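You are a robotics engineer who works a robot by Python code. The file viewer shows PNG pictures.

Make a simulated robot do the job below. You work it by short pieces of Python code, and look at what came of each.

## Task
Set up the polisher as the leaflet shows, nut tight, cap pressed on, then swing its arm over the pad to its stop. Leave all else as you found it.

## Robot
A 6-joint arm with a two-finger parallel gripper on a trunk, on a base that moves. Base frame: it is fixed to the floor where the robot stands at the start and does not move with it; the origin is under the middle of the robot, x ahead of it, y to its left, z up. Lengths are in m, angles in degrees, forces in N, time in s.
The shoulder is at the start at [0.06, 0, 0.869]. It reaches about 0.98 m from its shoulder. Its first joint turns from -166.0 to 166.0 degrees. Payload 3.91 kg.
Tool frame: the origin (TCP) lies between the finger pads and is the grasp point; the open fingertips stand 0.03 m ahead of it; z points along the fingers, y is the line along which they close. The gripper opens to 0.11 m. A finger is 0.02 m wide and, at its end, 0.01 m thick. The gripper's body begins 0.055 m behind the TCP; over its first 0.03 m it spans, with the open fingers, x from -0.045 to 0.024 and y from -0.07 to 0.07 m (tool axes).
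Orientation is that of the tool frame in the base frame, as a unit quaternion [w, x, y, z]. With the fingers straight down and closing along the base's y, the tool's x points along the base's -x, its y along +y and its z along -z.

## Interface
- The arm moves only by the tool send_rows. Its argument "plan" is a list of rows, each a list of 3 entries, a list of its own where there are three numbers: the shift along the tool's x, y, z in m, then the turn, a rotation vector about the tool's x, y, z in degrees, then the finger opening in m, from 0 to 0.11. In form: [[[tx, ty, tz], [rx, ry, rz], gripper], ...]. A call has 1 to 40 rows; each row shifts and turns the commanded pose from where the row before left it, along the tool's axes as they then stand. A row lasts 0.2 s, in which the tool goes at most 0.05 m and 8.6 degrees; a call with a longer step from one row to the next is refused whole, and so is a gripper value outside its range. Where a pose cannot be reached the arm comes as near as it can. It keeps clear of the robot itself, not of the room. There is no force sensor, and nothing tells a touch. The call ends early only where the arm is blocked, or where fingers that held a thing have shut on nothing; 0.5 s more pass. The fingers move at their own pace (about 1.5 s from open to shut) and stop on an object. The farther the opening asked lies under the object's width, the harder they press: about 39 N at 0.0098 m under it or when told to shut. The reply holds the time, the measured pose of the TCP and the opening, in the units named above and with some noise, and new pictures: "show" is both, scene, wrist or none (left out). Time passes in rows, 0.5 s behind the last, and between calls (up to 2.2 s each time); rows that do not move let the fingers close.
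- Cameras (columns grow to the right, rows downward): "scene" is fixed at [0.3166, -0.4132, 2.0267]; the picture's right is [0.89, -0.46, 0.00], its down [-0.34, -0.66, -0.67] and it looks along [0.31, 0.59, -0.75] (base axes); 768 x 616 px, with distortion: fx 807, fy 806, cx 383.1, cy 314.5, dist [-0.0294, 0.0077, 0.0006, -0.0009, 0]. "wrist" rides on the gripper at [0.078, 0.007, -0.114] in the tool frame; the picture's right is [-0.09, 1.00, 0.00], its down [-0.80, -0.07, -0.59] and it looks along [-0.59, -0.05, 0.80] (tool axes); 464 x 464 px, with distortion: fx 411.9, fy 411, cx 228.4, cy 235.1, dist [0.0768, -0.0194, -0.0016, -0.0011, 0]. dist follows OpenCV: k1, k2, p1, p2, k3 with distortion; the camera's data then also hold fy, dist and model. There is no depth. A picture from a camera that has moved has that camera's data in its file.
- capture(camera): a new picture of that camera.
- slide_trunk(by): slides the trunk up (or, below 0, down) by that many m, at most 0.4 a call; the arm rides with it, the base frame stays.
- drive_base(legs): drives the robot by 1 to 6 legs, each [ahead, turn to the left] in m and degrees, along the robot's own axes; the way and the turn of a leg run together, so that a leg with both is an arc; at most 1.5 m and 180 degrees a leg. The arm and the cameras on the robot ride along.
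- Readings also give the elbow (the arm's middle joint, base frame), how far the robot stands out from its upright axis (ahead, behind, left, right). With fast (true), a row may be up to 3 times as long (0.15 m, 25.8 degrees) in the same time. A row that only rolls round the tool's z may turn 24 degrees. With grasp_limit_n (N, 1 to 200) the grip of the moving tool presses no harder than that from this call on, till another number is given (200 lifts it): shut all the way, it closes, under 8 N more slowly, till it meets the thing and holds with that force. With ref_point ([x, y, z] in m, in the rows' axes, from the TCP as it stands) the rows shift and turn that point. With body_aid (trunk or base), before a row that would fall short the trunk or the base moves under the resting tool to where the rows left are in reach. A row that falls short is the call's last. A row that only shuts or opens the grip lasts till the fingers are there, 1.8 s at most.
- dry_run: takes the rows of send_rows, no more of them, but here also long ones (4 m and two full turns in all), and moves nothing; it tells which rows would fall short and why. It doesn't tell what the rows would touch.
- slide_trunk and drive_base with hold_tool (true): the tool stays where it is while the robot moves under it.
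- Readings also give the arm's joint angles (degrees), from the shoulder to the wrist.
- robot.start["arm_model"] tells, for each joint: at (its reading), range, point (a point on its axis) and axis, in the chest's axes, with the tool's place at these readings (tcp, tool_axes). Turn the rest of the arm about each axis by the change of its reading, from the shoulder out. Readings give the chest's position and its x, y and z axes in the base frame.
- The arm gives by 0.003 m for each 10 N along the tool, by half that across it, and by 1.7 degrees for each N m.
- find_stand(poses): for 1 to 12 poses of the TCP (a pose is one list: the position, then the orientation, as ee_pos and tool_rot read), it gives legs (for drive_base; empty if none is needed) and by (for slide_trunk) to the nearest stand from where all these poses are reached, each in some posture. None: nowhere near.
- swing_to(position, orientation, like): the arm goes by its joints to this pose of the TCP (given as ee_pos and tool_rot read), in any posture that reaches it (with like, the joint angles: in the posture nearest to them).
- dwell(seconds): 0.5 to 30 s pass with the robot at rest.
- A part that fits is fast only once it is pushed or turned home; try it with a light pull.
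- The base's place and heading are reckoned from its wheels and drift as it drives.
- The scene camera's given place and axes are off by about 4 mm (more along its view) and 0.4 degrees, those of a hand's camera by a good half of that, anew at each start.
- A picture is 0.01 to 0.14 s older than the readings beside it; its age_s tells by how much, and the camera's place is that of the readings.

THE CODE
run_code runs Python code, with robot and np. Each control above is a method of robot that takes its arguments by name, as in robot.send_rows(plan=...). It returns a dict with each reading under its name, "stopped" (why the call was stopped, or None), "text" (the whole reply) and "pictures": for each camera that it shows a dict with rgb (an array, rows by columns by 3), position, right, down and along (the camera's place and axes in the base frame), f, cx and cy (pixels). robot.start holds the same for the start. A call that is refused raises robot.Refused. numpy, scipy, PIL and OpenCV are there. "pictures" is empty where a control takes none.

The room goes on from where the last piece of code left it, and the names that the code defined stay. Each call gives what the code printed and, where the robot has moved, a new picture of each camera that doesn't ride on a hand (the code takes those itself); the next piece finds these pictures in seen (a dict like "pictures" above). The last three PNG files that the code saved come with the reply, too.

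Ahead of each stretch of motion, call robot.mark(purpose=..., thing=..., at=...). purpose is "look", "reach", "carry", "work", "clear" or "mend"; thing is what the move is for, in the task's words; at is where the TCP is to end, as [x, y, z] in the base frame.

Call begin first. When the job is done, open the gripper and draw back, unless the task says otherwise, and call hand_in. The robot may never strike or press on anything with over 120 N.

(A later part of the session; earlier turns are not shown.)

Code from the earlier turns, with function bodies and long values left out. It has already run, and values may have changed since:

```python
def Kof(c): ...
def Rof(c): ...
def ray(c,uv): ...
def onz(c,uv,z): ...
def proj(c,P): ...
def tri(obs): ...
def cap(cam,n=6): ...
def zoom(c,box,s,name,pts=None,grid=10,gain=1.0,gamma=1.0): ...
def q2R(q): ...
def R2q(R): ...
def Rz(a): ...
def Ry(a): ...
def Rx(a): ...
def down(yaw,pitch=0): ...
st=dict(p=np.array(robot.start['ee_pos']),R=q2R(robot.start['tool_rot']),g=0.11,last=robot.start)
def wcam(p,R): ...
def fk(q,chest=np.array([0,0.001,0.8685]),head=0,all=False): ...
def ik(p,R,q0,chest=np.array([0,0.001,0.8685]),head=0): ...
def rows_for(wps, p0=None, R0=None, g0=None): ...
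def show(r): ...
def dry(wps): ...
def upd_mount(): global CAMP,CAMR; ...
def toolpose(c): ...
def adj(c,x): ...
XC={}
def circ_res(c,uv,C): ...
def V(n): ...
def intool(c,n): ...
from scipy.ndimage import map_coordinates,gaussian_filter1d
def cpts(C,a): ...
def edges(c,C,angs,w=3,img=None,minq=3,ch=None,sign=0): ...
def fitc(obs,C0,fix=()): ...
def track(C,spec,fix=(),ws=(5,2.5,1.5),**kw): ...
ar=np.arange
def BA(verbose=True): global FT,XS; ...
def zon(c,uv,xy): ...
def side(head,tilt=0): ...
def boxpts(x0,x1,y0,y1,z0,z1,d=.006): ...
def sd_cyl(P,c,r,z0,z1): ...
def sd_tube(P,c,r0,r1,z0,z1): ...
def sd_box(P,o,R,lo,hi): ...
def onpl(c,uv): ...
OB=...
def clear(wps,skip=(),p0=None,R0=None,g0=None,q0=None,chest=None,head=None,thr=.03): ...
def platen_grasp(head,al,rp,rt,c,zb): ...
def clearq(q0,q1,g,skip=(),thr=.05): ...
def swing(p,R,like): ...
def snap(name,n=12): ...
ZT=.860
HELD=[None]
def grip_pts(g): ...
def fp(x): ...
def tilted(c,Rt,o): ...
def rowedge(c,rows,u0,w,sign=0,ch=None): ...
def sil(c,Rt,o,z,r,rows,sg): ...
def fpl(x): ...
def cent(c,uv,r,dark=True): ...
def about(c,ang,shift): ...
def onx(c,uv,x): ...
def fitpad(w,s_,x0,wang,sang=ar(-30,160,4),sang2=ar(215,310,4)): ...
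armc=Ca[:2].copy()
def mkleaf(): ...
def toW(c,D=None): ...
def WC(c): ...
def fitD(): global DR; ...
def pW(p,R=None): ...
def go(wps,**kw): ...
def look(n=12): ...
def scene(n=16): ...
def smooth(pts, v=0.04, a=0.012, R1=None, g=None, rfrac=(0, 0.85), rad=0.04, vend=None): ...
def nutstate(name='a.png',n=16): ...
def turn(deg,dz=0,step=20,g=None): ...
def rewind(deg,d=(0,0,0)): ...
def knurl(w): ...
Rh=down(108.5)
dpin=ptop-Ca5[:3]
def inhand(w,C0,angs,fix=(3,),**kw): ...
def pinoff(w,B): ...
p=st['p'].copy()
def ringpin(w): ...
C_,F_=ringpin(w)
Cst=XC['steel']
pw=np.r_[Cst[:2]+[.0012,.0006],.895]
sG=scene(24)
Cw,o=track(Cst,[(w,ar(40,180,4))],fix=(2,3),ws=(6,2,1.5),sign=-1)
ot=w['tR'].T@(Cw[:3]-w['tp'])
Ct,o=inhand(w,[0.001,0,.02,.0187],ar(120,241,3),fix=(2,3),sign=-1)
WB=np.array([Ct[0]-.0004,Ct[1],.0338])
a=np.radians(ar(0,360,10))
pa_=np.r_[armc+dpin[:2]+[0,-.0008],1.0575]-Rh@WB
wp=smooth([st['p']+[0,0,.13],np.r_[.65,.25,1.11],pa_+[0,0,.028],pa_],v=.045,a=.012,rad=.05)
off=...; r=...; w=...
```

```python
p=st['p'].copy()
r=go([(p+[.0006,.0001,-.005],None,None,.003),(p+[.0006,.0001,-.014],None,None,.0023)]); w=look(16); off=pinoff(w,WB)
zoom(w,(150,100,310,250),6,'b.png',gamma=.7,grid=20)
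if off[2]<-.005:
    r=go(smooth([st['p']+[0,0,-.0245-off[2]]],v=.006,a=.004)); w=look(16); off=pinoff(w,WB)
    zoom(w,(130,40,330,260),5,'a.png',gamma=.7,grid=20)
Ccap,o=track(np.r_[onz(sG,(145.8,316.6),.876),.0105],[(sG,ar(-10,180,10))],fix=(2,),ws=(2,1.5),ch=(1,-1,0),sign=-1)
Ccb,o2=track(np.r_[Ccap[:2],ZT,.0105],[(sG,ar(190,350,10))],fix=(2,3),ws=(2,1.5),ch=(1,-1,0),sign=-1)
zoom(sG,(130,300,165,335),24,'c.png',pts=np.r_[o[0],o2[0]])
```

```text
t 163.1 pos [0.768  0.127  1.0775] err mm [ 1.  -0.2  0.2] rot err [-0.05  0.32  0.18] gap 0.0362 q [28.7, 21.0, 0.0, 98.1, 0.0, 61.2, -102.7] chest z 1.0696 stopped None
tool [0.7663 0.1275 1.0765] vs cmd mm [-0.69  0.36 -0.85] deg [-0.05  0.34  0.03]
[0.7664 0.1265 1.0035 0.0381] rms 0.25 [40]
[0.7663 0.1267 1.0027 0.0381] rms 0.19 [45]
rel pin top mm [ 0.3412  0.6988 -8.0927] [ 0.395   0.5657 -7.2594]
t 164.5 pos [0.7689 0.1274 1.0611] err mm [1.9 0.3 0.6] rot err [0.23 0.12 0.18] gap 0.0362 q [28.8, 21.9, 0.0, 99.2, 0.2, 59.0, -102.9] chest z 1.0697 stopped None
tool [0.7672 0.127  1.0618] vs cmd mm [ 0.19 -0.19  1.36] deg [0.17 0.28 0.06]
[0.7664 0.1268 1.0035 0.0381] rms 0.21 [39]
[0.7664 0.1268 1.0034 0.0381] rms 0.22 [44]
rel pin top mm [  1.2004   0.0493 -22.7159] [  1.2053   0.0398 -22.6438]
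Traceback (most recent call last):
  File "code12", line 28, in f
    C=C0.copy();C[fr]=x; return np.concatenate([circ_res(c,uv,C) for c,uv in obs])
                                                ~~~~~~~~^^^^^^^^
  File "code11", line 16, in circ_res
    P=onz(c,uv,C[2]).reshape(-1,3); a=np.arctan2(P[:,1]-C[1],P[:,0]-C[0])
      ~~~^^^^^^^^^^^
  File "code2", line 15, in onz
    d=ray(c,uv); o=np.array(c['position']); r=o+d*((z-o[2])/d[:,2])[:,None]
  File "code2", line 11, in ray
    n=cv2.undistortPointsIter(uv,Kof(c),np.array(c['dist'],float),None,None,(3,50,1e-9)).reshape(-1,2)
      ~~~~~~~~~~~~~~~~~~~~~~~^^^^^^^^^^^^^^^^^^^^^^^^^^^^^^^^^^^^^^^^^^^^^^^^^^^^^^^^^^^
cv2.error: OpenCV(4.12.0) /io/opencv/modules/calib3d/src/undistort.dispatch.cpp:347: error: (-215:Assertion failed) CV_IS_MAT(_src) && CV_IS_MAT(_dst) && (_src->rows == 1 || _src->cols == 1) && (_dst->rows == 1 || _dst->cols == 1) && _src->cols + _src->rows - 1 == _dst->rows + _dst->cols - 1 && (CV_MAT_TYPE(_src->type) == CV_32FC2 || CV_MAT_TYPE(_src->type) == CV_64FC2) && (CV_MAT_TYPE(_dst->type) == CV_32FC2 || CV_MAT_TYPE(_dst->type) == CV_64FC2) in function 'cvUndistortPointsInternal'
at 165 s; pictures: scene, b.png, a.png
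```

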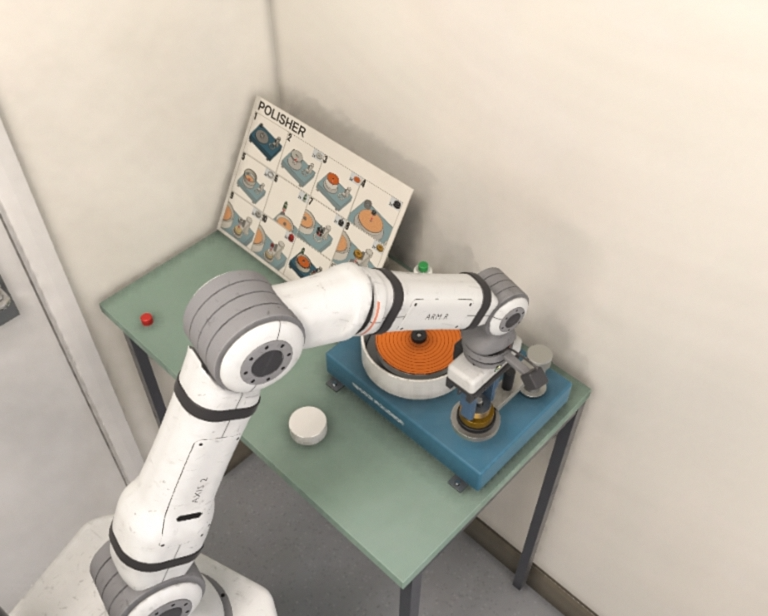

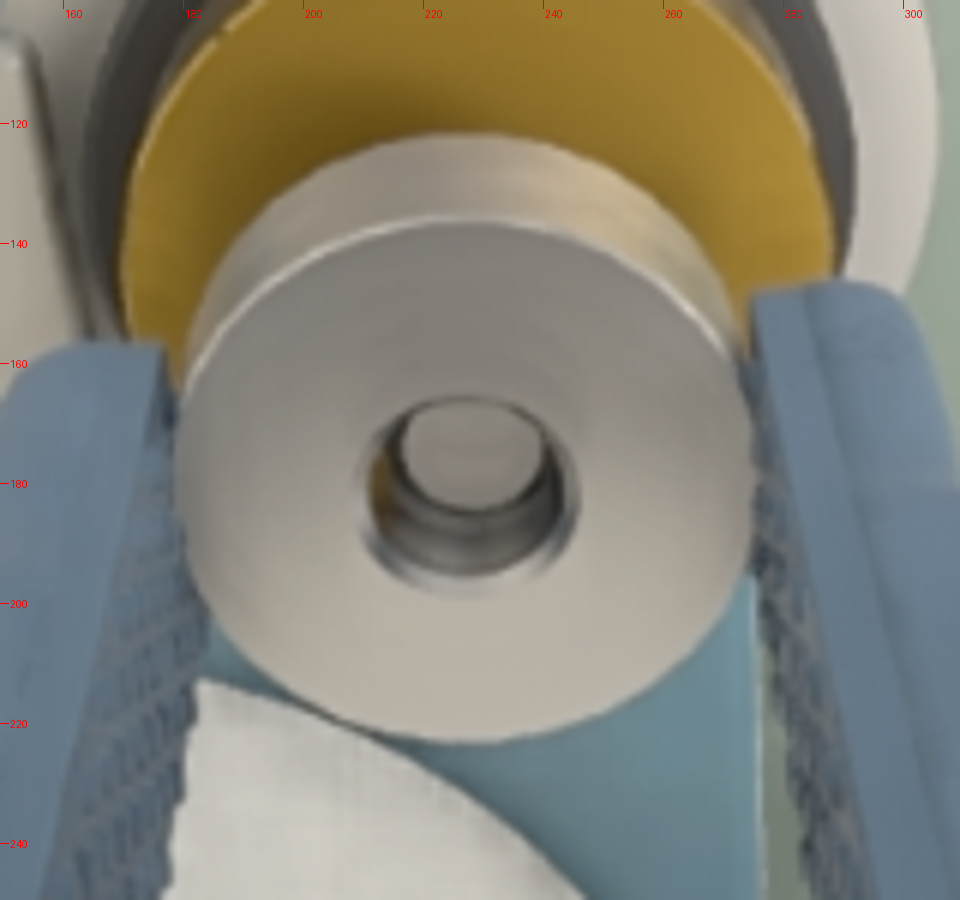

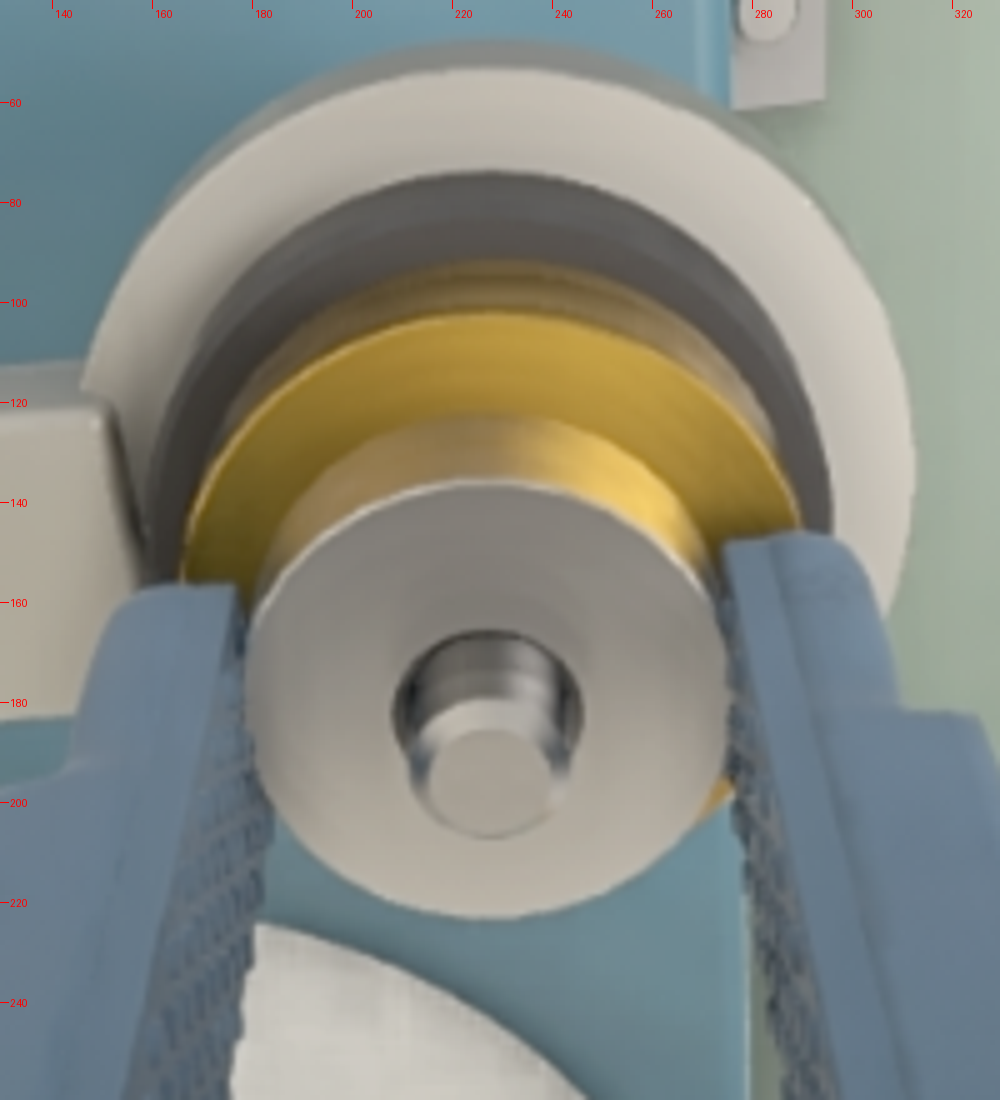

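```python
sG=scene(24)
Ccap,o=track(np.r_[onz(sG,(145.8,316.6),.876),.0105],[(sG,ar(-10,180,10))],fix=(2,),ws=(2,1.5),ch=(1,-1,0),sign=-1)
Ccb,o2=track(np.r_[Ccap[:2],ZT,Ccap[3]],[(sG,ar(190,350,10))],fix=(2,3),ws=(2,1.5),ch=(1,-1,0),sign=-1)
print('top',zon(sG,proj(sG,Ccap[:3]),Ccb[:2]))
robot.mark(purpose='clear',thing='steel weight',at=[float(x) for x in st['p']+[0,0,.04]])
r=go([(None,None,.046)]); w=look(16); wH3=w; HELD[0]=None
C_,F_=ringpin(w); dpin[:2]=(F_-C_)[:2]
zoom(w,(130,40,330,260),5,'b.png',gamma=.7,grid=20)
OB['holder']=lambda P:np.minimum.reduce([sd_cyl(P,armc,.03,.98,1.013),sd_cyl(P,armc,.026,.98,1.026),sd_cyl(P,armc,.019,.98,1.04),sd_cyl(P,armc,.006,1,1.051)])
pw=np.r_[Ccb[:2]+[.0018,0],.8955]
wp=smooth([st['p']+[0,0,.05],np.r_[.66,.28,1.075],pw+[0,0,.08],pw+[0,0,.022]],v=.048,a=.013,rad=.03); q=clear(wp)
robot.mark(purpose='reach',thing='cap',at=[float(x) for x in pw])
r=go(wp); w=look(16); wC1=w
zoom(w,(150,80,310,220),7,'a.png',grid=20,pts=proj(w,np.r_[cpts(Ccb,ar(0,360,15)),cpts(Ccap,ar(0,360,15))]))
```

```text
[0.3871 0.6847 0.876  0.0103] rms 0.09 [19]
[0.3873 0.6871 0.86   0.0103] rms 0.14 [16]
top [0.3872 0.6871 0.8734]
t 165.1 pos [0.7692 0.1276 1.0613] err mm [2.2 0.5 0.8] rot err [0.07 0.09 0.18] gap 0.0462 q [28.8, 22.0, 0.0, 99.1, 0.1, 59.0, -102.8] chest z 1.0697 stopped None
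tool [0.7675 0.1272 1.0619] vs cmd mm [ 0.51 -0.02  1.47] deg [0.11 0.27 0.06]
[0.7664 0.1268 1.0032 0.0381] rms 0.34 [39]
[0.767  0.1262 1.0036 0.0298] rms 0.35 [33]
holder rel ring mm [ 0.5543 -0.5866]
{('fing', 'arm'): 27.6, ('fing', 'holder'): 3.9, ('fing', 'cap'): 14.8, ('fing', 'table'): 27.5}
21 rows; q end [-43.4  45.7   0.   82.7   0.   51.6 -31.2   0. ] 
 min [ -43.   13.    0.   82.   -0.   52. -103.    0.] max [ 28.  46.   0. 112.   0.  64. -31.   0.] maxstep [6. 4. 0. 6. 0. 3. 6. 0.]
t 169.7 pos [0.3888 0.6864 0.9163] err mm [-0.3 -0.7 -1.2] rot err [0.07 0.09 0.18] gap 0.0462 q [-42.7, 45.7, 0.0, 82.5, 0.2, 51.7, -31.4] chest z 1.0697 stopped None
tool [0.3867 0.687  0.9172] vs cmd mm [-2.37 -0.14 -0.28] deg [0.03 0.21 0.03]
at 170 s; pictures: scene, b.png, a.png
```

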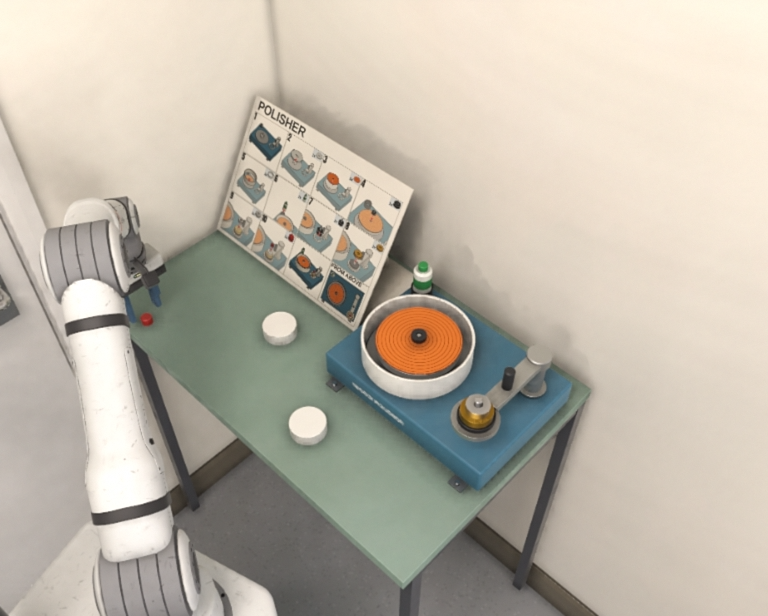

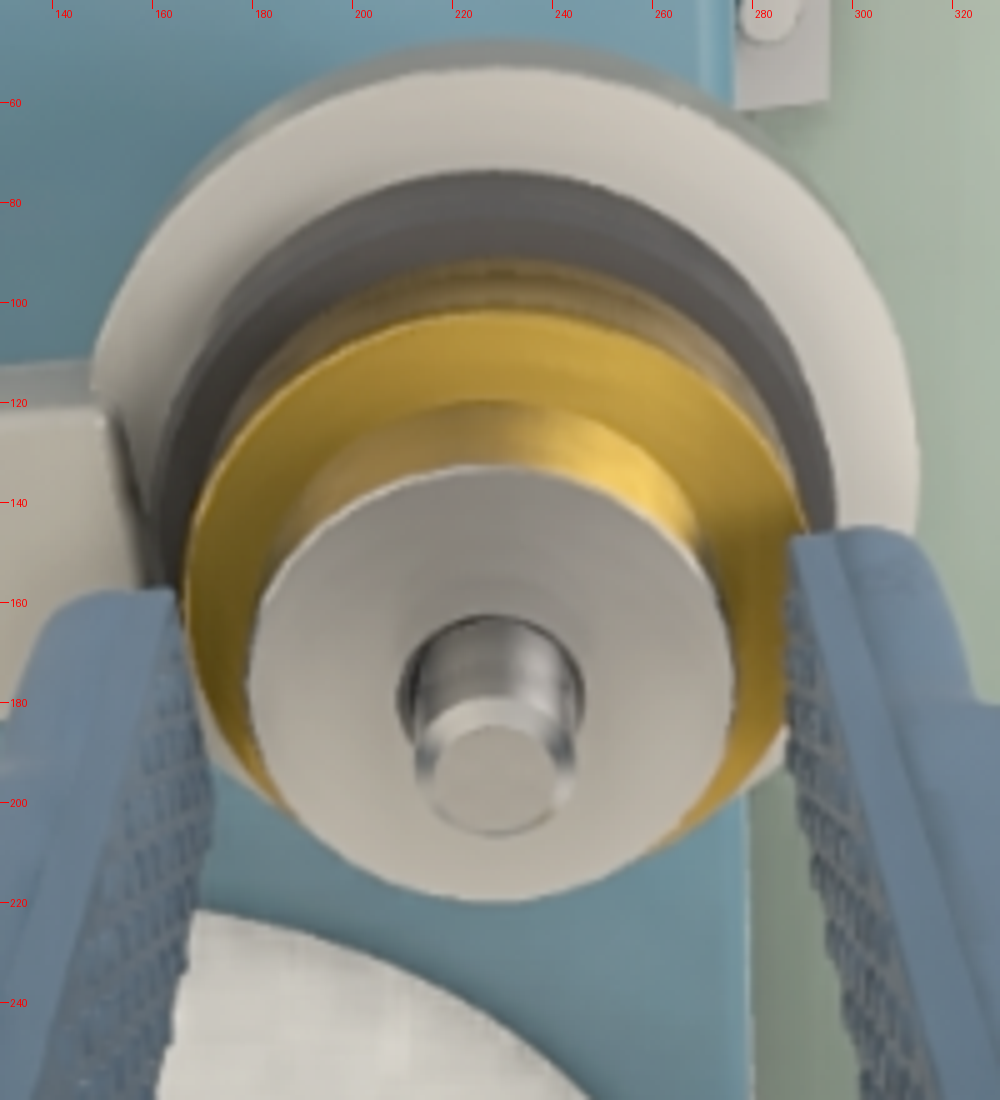

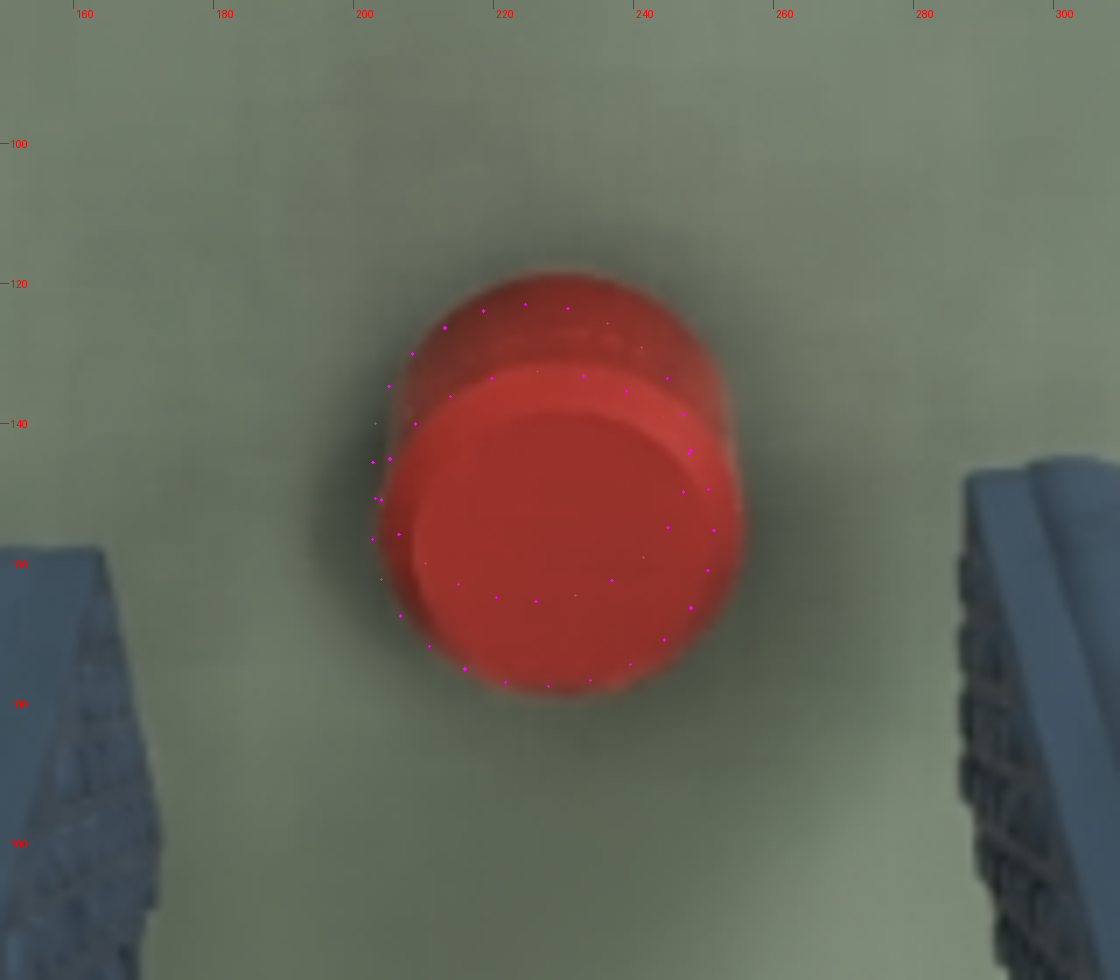

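```python
Cb,o=track(np.r_[Ccb[:2]-[0,.002],ZT+.0003,.011],[(w,ar(215,365,8))],fix=(2,),ws=(6,2,1.5),ch=(1,-1,0),sign=-1)
Cm,o=track(np.r_[Cb[:2],.874,.011],[(w,np.r_[ar(0,50,6),ar(170,220,6)])],fix=(0,1),ws=(3,1.5),ch=(1,-1,0),sign=-1)
print(zon(w,(229.8,158.2),Cb[:2]))
d=np.r_[Cb[:2]-w['tp'][:2],.893-.9168]; print(d)
r=go([(a_,b_,.036,c_,d_) for a_,b_,_,c_,d_ in smooth([st['p']+d],v=.009,a=.006)]+[(None,None,None),(None,None,0.0)]); w=look(20); wCg=w
zb=float(w['tp'][2]+pW(r['ee_pos'])[2])/2-ZT; print(zb)
Ct,o=inhand(w,[0,0,zb-.0003,.011],ar(-75,76,5),fix=(2,),ch=(1,-1,0),sign=-1)
Ct2,o2=inhand(w,[0,0,zb-.014,.011],np.r_[ar(100,135,4),ar(225,260,4)],fix=(2,3),ch=(1,-1,0),sign=-1)
zoom(w,(150,110,310,240),7,'a.png',grid=20,pts=np.r_[o[0],o2[0]])
```

```text
[0.3857 0.6854 0.8603 0.0109] rms 0.12 [19]
[0.3857 0.6854 0.8736 0.0111] rms 0.20 [18]
[0.3857 0.6854 0.8761]
[-0.0011 -0.0016 -0.0238]
t 171.6 pos [0.3855 0.6839 0.8934] err mm [-2.5 -1.6 -0.3] rot err [0.04 0.25 0.18] gap 0.0207 q [-42.8, 47.4, 0.0, 83.4, 0.2, 49.2, -31.3] chest z 1.0697 stopped None
tool [0.3862 0.6843 0.8924] vs cmd mm [-1.84 -1.27 -1.3 ] deg [-0.05  0.18 -0.03]
0.03290504709088948
[0.0004 0.0003 0.0326 0.0108] rms 0.20 [31]
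[0.0034 0.     0.0189 0.011 ] rms 0.84 [17]
at 172 s; pictures: scene, a.png
```

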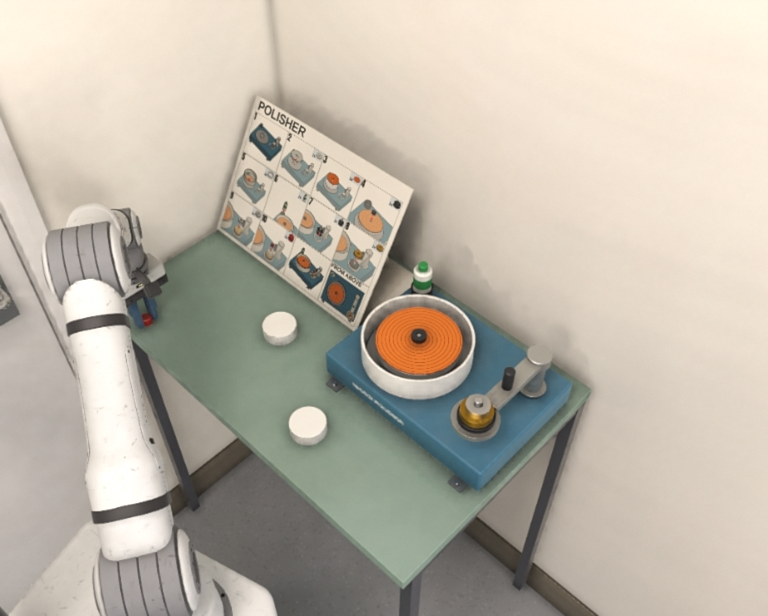

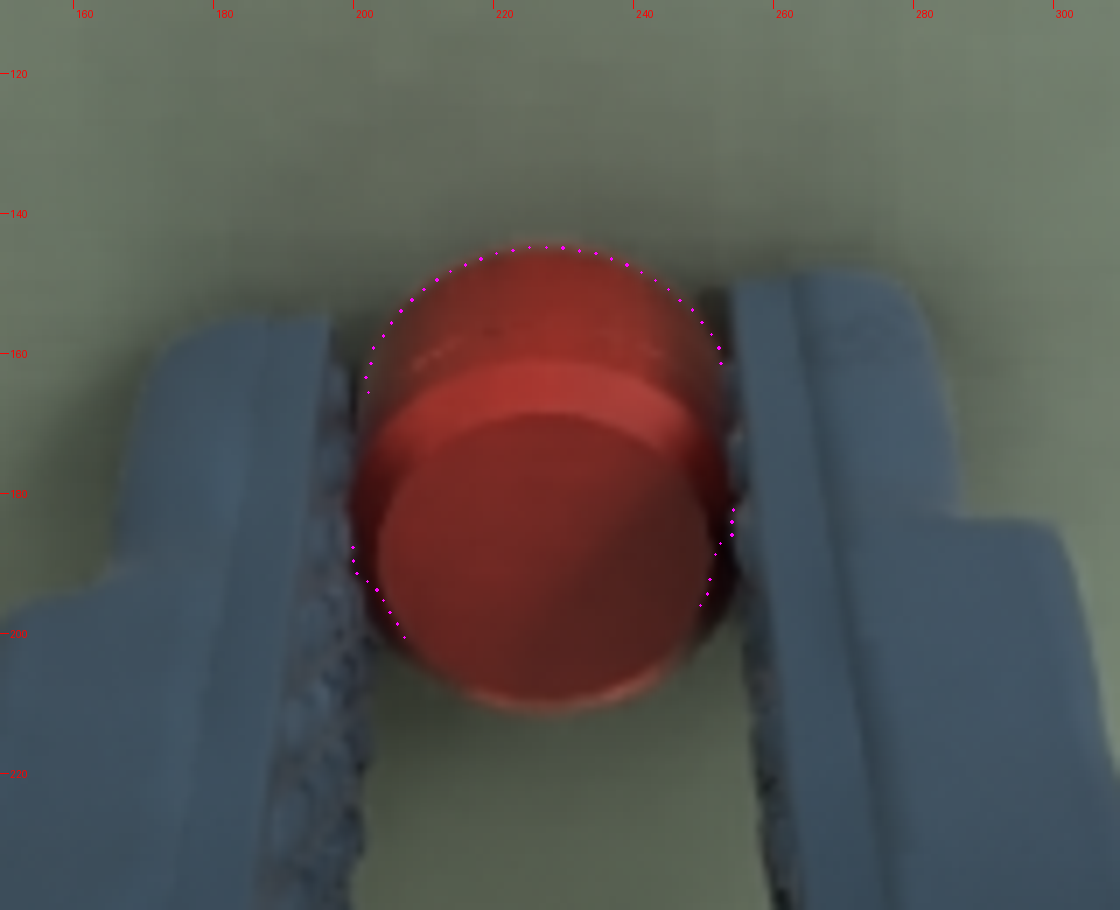

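```python
WB=np.array([.0003,.0003,.0329])
OB.pop('cap'); a=np.radians(ar(0,360,10)); HELD[0]=(np.c_[.011*np.cos(a),.011*np.sin(a),np.full(len(a),.033)],.022)
pa_=np.r_[armc+dpin[:2]+[0,-.0008],1.060]-Rh@WB
wp=smooth([st['p']+[0,0,.12],np.r_[.65,.29,1.11],pa_+[0,0,.028],pa_],v=.048,a=.013,rad=.05); q=clear(wp)
robot.mark(purpose='carry',thing='cap',at=[float(pa_[0]),float(pa_[1]),1.083])
r=go(wp); w=look(20); off=pinoff(w,WB); sF=scene(24)
b=w['tp']+w['tR']@WB
Cfs,o=track(np.r_[armc,1.0043,.0298],[(sF,ar(170,300,5))],fix=(2,3),ws=(2,1.5),sign=1)
zoom(w,(130,20,330,260),5,'a.png',gamma=.7,grid=20); zoom(sF,(450,370,510,440),14,'b.png',pts=proj(sF,cpts(np.r_[Cfs[:2]+off[:2],b[2],.011],ar(0,360,20))))
```

```text
{('fing', 'table'): 8.7, ('held', 'table'): 5.7, ('fing', 'holder'): 12.8, ('held', 'holder'): 9.7}
22 rows; q end [  28.4   20.     0.    97.    -0.    62.9 -103.     0. ] 
 min [ -43.   10.    0.   82.   -0.   50. -103.    0.] max [ 28.  47.   0. 109.   0.  66. -31.   0.] maxstep [6. 5. 0. 6. 0. 4. 6. 0.]
t 176.4 pos [0.7679 0.1247 1.0939] err mm [ 0.2 -1.9  1. ] rot err [0.04 0.25 0.18] gap 0.0207 q [28.9, 20.2, 0.0, 96.6, 0.0, 63.3, -103.0] chest z 1.0697 stopped None
tool [0.7672 0.1259 1.0939] vs cmd mm [-0.56 -0.68  0.95] deg [0.04 0.29 0.05]
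[0.7662 0.1276 1.0035 0.0381] rms 0.24 [39]
[0.7663 0.1274 1.0045 0.0381] rms 0.19 [44]
rel pin top mm [ 0.1263 -1.4235 10.209 ] [ 0.028  -1.2685  9.1705]
[0.767  0.1275 1.0043 0.0298] rms 0.08 [26]
at 176 s; pictures: scene, a.png, b.png
```

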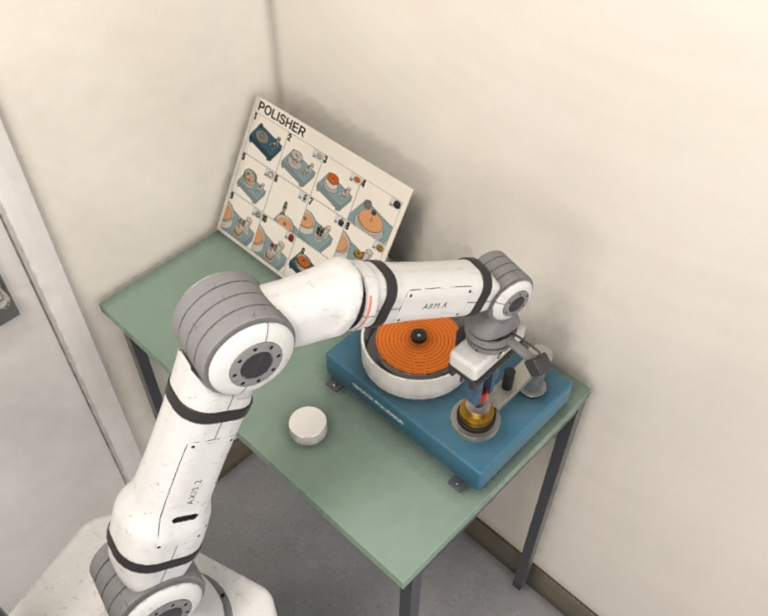

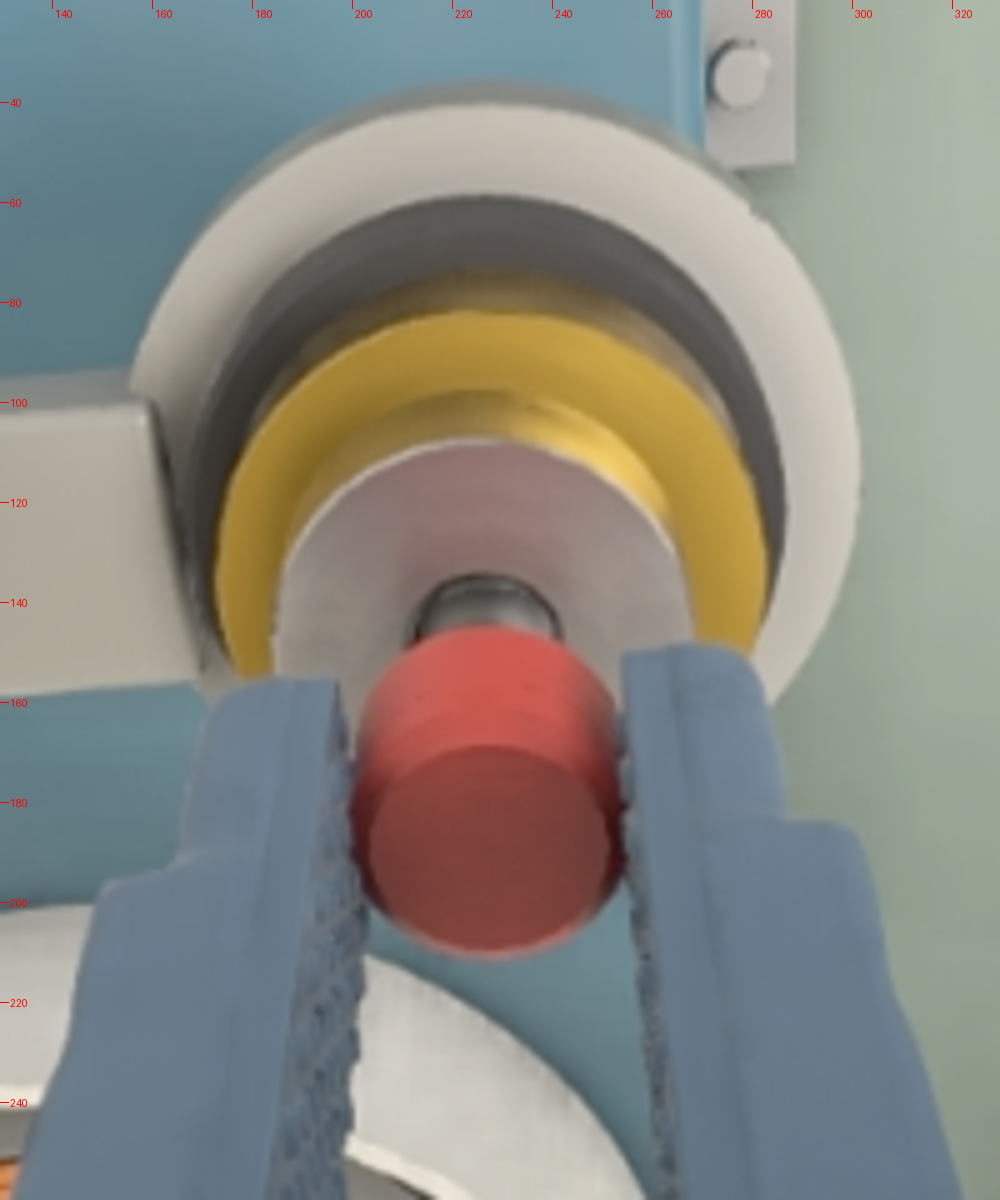

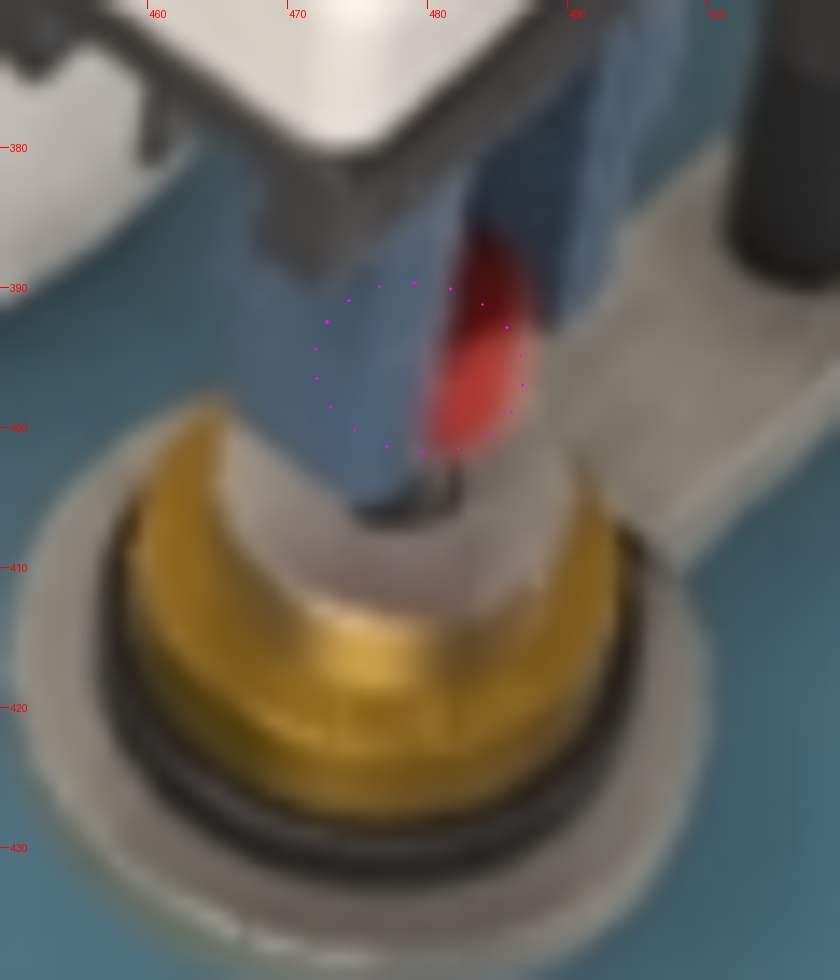

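```python
p=st['p'].copy()
r=go([(p+[-.0002,.001,-.004],None,None,.004),(p+[-.0002,.001,-.009],None,None,.003)]); w=look(20); off=pinoff(w,WB)
zoom(w,(150,90,310,240),6,'a.png',gamma=.7,grid=20)
```

```text
t 177.5 pos [0.7686 0.1264 1.0837] err mm [ 1.1 -1.2 -0.2] rot err [0.04 0.25 0.18] gap 0.0207 q [28.8, 20.8, 0.0, 97.4, 0.0, 62.0, -102.8] chest z 1.0697 stopped None
tool [0.7679 0.1269 1.0831] vs cmd mm [ 0.32 -0.69 -0.8 ] deg [0.08 0.26 0.03]
[0.7668 0.1269 1.0035 0.0381] rms 0.24 [39]
[0.7668 0.127  1.003  0.0381] rms 0.22 [44]
rel pin top mm [ 0.1604  0.2997 -0.5482] [ 0.1939  0.21   -0.0179]
at 177 s; pictures: scene, a.png
```

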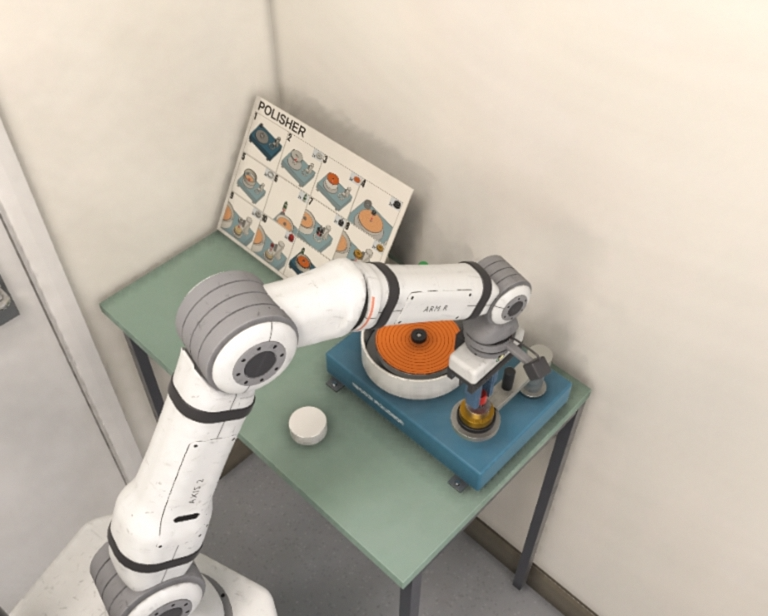

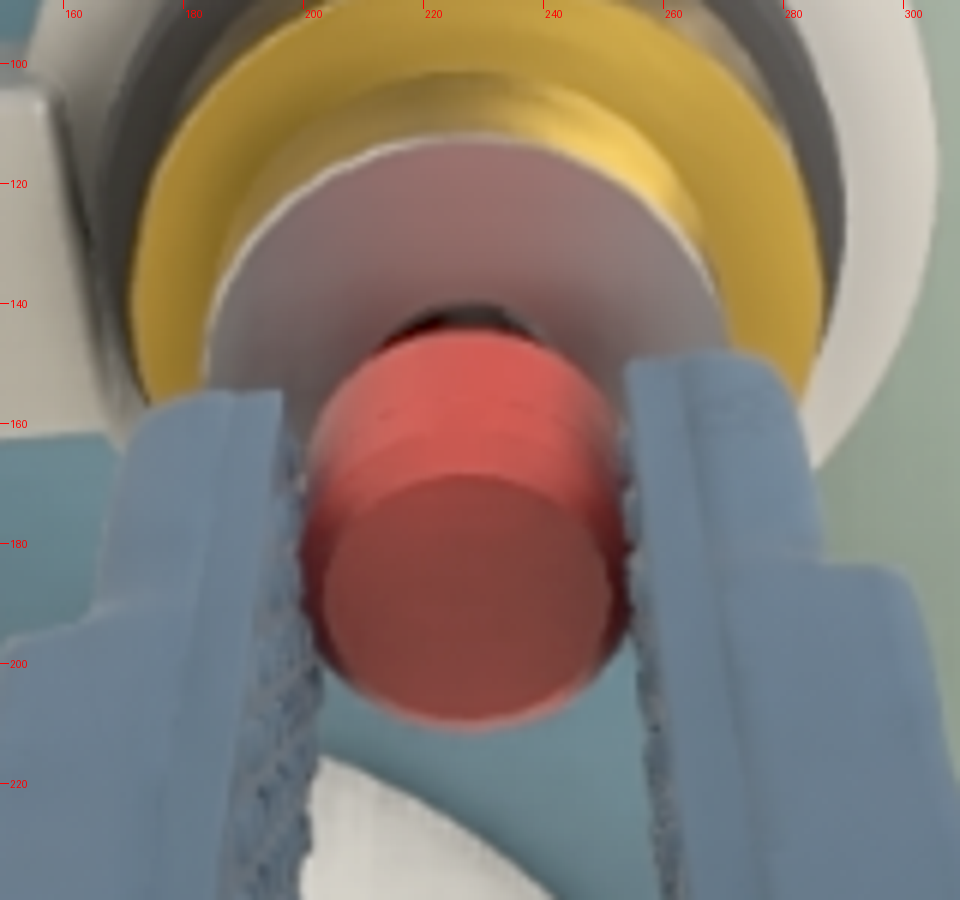

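```python
robot.mark(purpose='work',thing='cap',at=[float(st['p'][0]),float(st['p'][1]),1.073])
z0cap=st['p'][2]
def capstate(name='a.png'):
    w=look(20); off=pinoff(w,WB)
    Ct,o=inhand(w,[.0004,.0003,.0326,.0108],ar(-60,61,5),fix=(0,3),ch=(1,-1,0),sign=-1)
    print('cmd depth mm %.1f'%((z0cap-st['p'][2])*1e3),'cap slip mm %.2f'%((.0326-Ct[2])*1e3))
    zoom(w,(150,90,310,240),6,name,gamma=.7,grid=20); return w,off
r=go([(st['p']+[0,0,-.012],None,None,.002)]); w,off=capstate()
```

```text
t 178.9 pos [0.7676 0.1276 1.0743] err mm [0.  0.  2.4] rot err [0.07 0.09 0.09] gap 0.0207 q [28.7, 21.2, 0.0, 98.2, 0.0, 60.7, -102.7] chest z 1.0698 stopped None
tool [0.7678 0.1276 1.074 ] vs cmd mm [0.19 0.   2.13] deg [-0.03  0.17  0.03]
[0.7672 0.1275 1.0035 0.0381] rms 0.20 [40]
[0.7671 0.1276 1.0028 0.0381] rms 0.17 [45]
rel pin top mm [-0.2524  0.2692 -9.6167] [-0.2068  0.1613 -8.9663]
[0.0004 0.0003 0.0326 0.0108] rms 0.09 [25]
cmd depth mm 12.0 cap slip mm -0.05
at 179 s; pictures: scene, a.png
```

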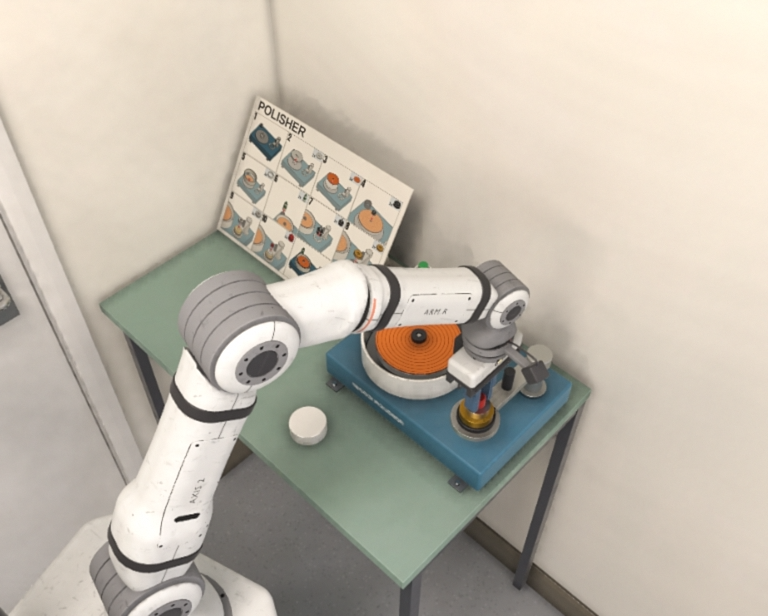

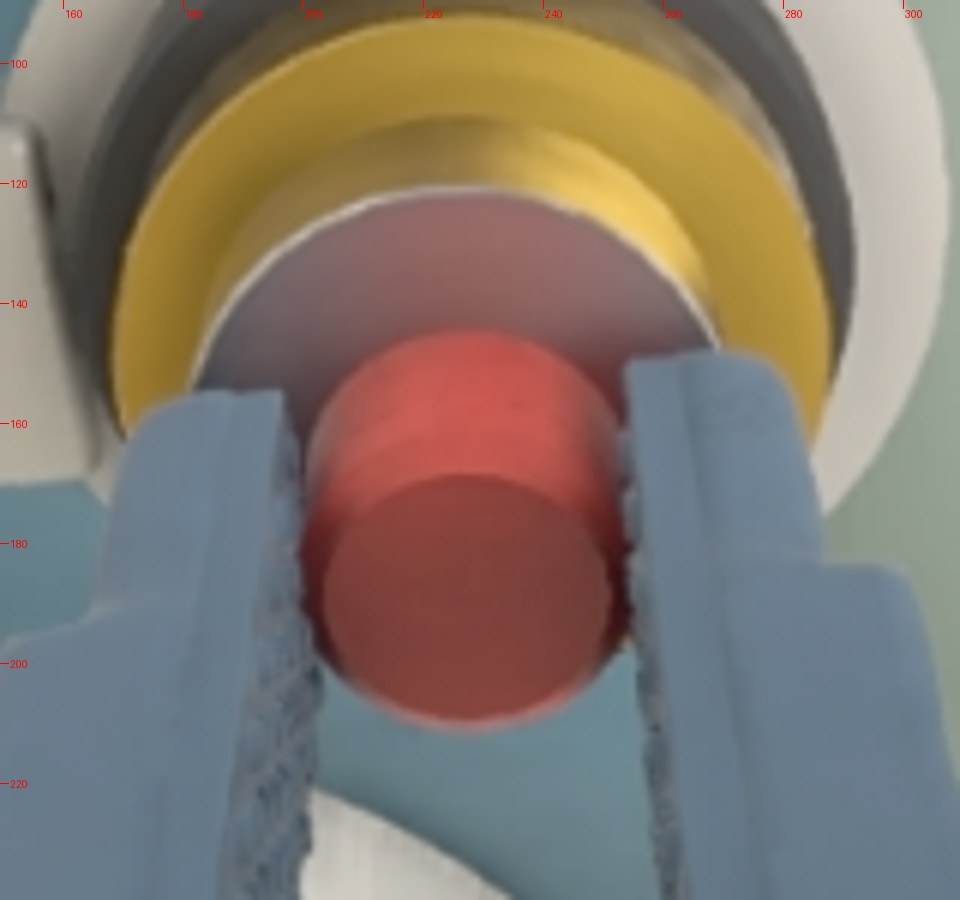

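```python
r=go([(st['p']+[0,0,-.007],None,None,.0018),(None,None,None)]); w,off=capstate()
Cs_,o=track(np.r_[armc,1.0395,.019],[(w,ar(225,355,4))],fix=(2,3),ws=(4,1.5),sign=-1,ch=(0,0,1)); print((Cs_[:3]-(w['tp']+w['tR']@WB))*1e3)
```

```text
t 180.0 pos [0.7682 0.1261 1.0739] err mm [ 0.7 -1.5  9. ] rot err [ 0.09 -0.07  0.09] gap 0.0207 q [28.8, 21.3, 0.0, 98.4, 0.0, 60.1, -102.8] chest z 1.0691 stopped None
tool [0.7676 0.1274 1.074 ] vs cmd mm [ 0.03 -0.18  9.13] deg [ 0.06 -0.18  0.15]
[0.767  0.1279 1.0035 0.0381] rms 0.26 [39]
[0.767  0.1278 1.0038 0.0381] rms 0.24 [44]
rel pin top mm [-0.073  -0.1969 -9.6164] [-0.0928 -0.1494 -9.9532]
[0.0004 0.0003 0.0326 0.0108] rms 0.15 [25]
cmd depth mm 19.0 cap slip mm -0.00
[0.7678 0.1267 1.0395 0.019 ] rms 0.30 [33]
[ 0.2773 -0.4044 -1.6291]
at 180 s; pictures: scene, a.png
```

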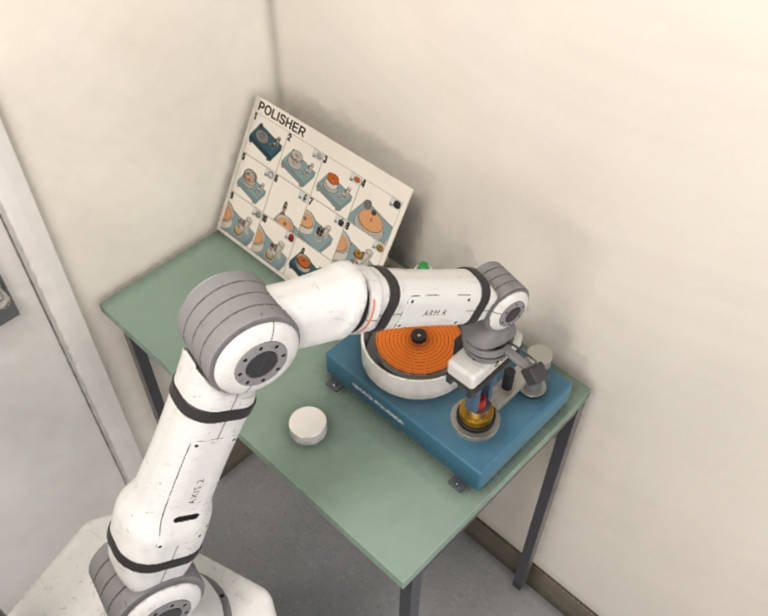

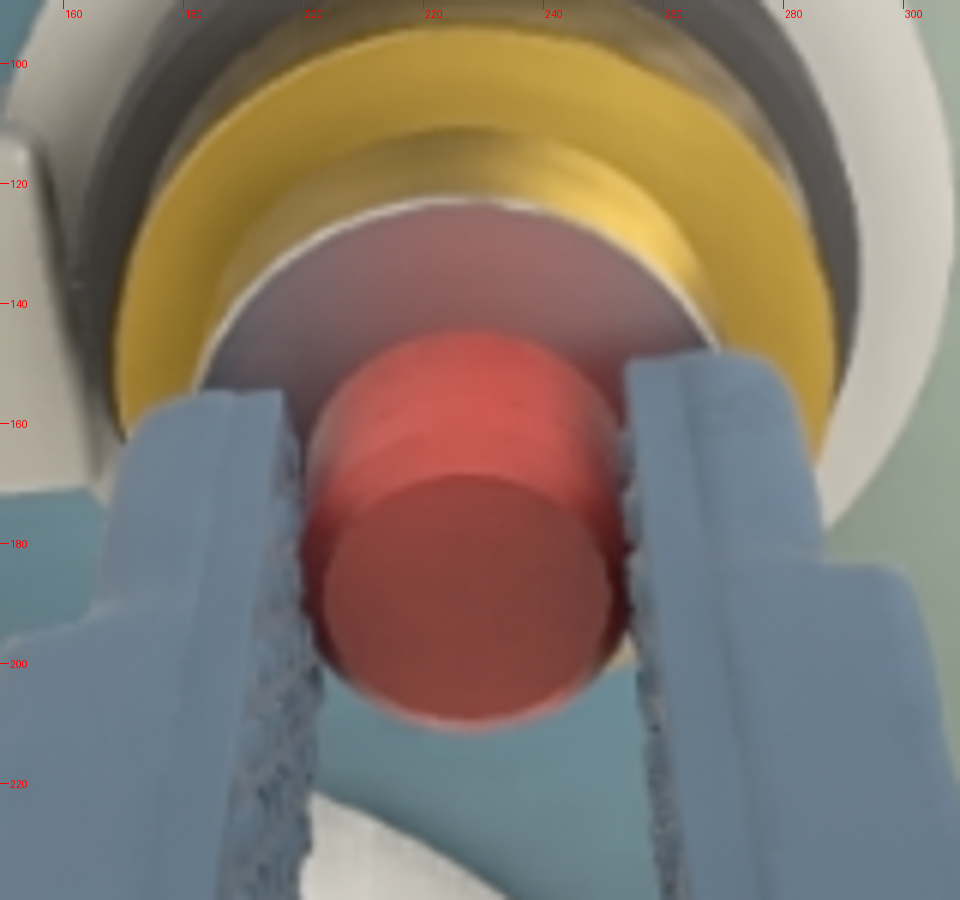

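```python
wP=w
r=go([(st['p']+[0,0,-(st['p'][2]-z0cap)-.009],None,None,.0034),(st['p']+[0,0,-(st['p'][2]-z0cap)-.005],None,None,.0014),(None,None,None)]); w,off=capstate()
def col(w,u=227):
    g=w['rgb'][20:150,u-3:u+4].astype(float).mean(1); e=np.linalg.norm(gaussian_filter1d(g,.8,axis=0,order=1),axis=1)
    return [(round(20+i+.5*(e[i-1]-e[i+1])/(e[i-1]-2*e[i]+e[i+1]),1),int(e[i])) for i in range(1,len(e)-1) if e[i]>e[i-1] and e[i]>=e[i+1] and e[i]>10]
print([tuple(map(float,x)) for x in col(wP)]); print([tuple(map(float,x)) for x in col(w)])
zoom(wP,(130,20,330,240),5,'b.png',gamma=.7,grid=20); zoom(w,(130,20,330,240),5,'a.png',gamma=.7,grid=20)
```

```text
t 181.7 pos [0.7691 0.1277 1.077 ] err mm [ 1.5  0.1 -1.9] rot err [0.04 0.25 0.09] gap 0.0207 q [28.8, 21.2, 0.0, 97.8, 0.0, 61.3, -102.8] chest z 1.0688 stopped None
tool [0.7684 0.1288 1.0774] vs cmd mm [ 0.87  1.19 -1.47] deg [0.02 0.3  0.07]
[0.7671 0.1289 1.0035 0.0381] rms 0.22 [39]
[0.7672 0.1289 1.0039 0.0381] rms 0.21 [44]
rel pin top mm [ 0.3857  0.0687 -6.2133] [ 0.3592  0.127  -6.6034]
[0.0004 0.0003 0.0326 0.0108] rms 0.13 [25]
cmd depth mm 5.0 cap slip mm -0.03
[(42.6, 11.0), (48.3, 38.0), (67.7, 64.0), (89.4, 13.0), (94.2, 32.0), (110.7, 21.0), (121.8, 24.0), (124.0, 22.0), (145.0, 16.0)]
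[(40.3, 12.0), (45.7, 39.0), (67.6, 53.0), (86.0, 10.0), (89.5, 13.0), (94.2, 30.0), (110.7, 23.0), (121.8, 27.0), (124.0, 22.0), (145.0, 15.0)]
at 182 s; pictures: scene, b.png, a.png
```

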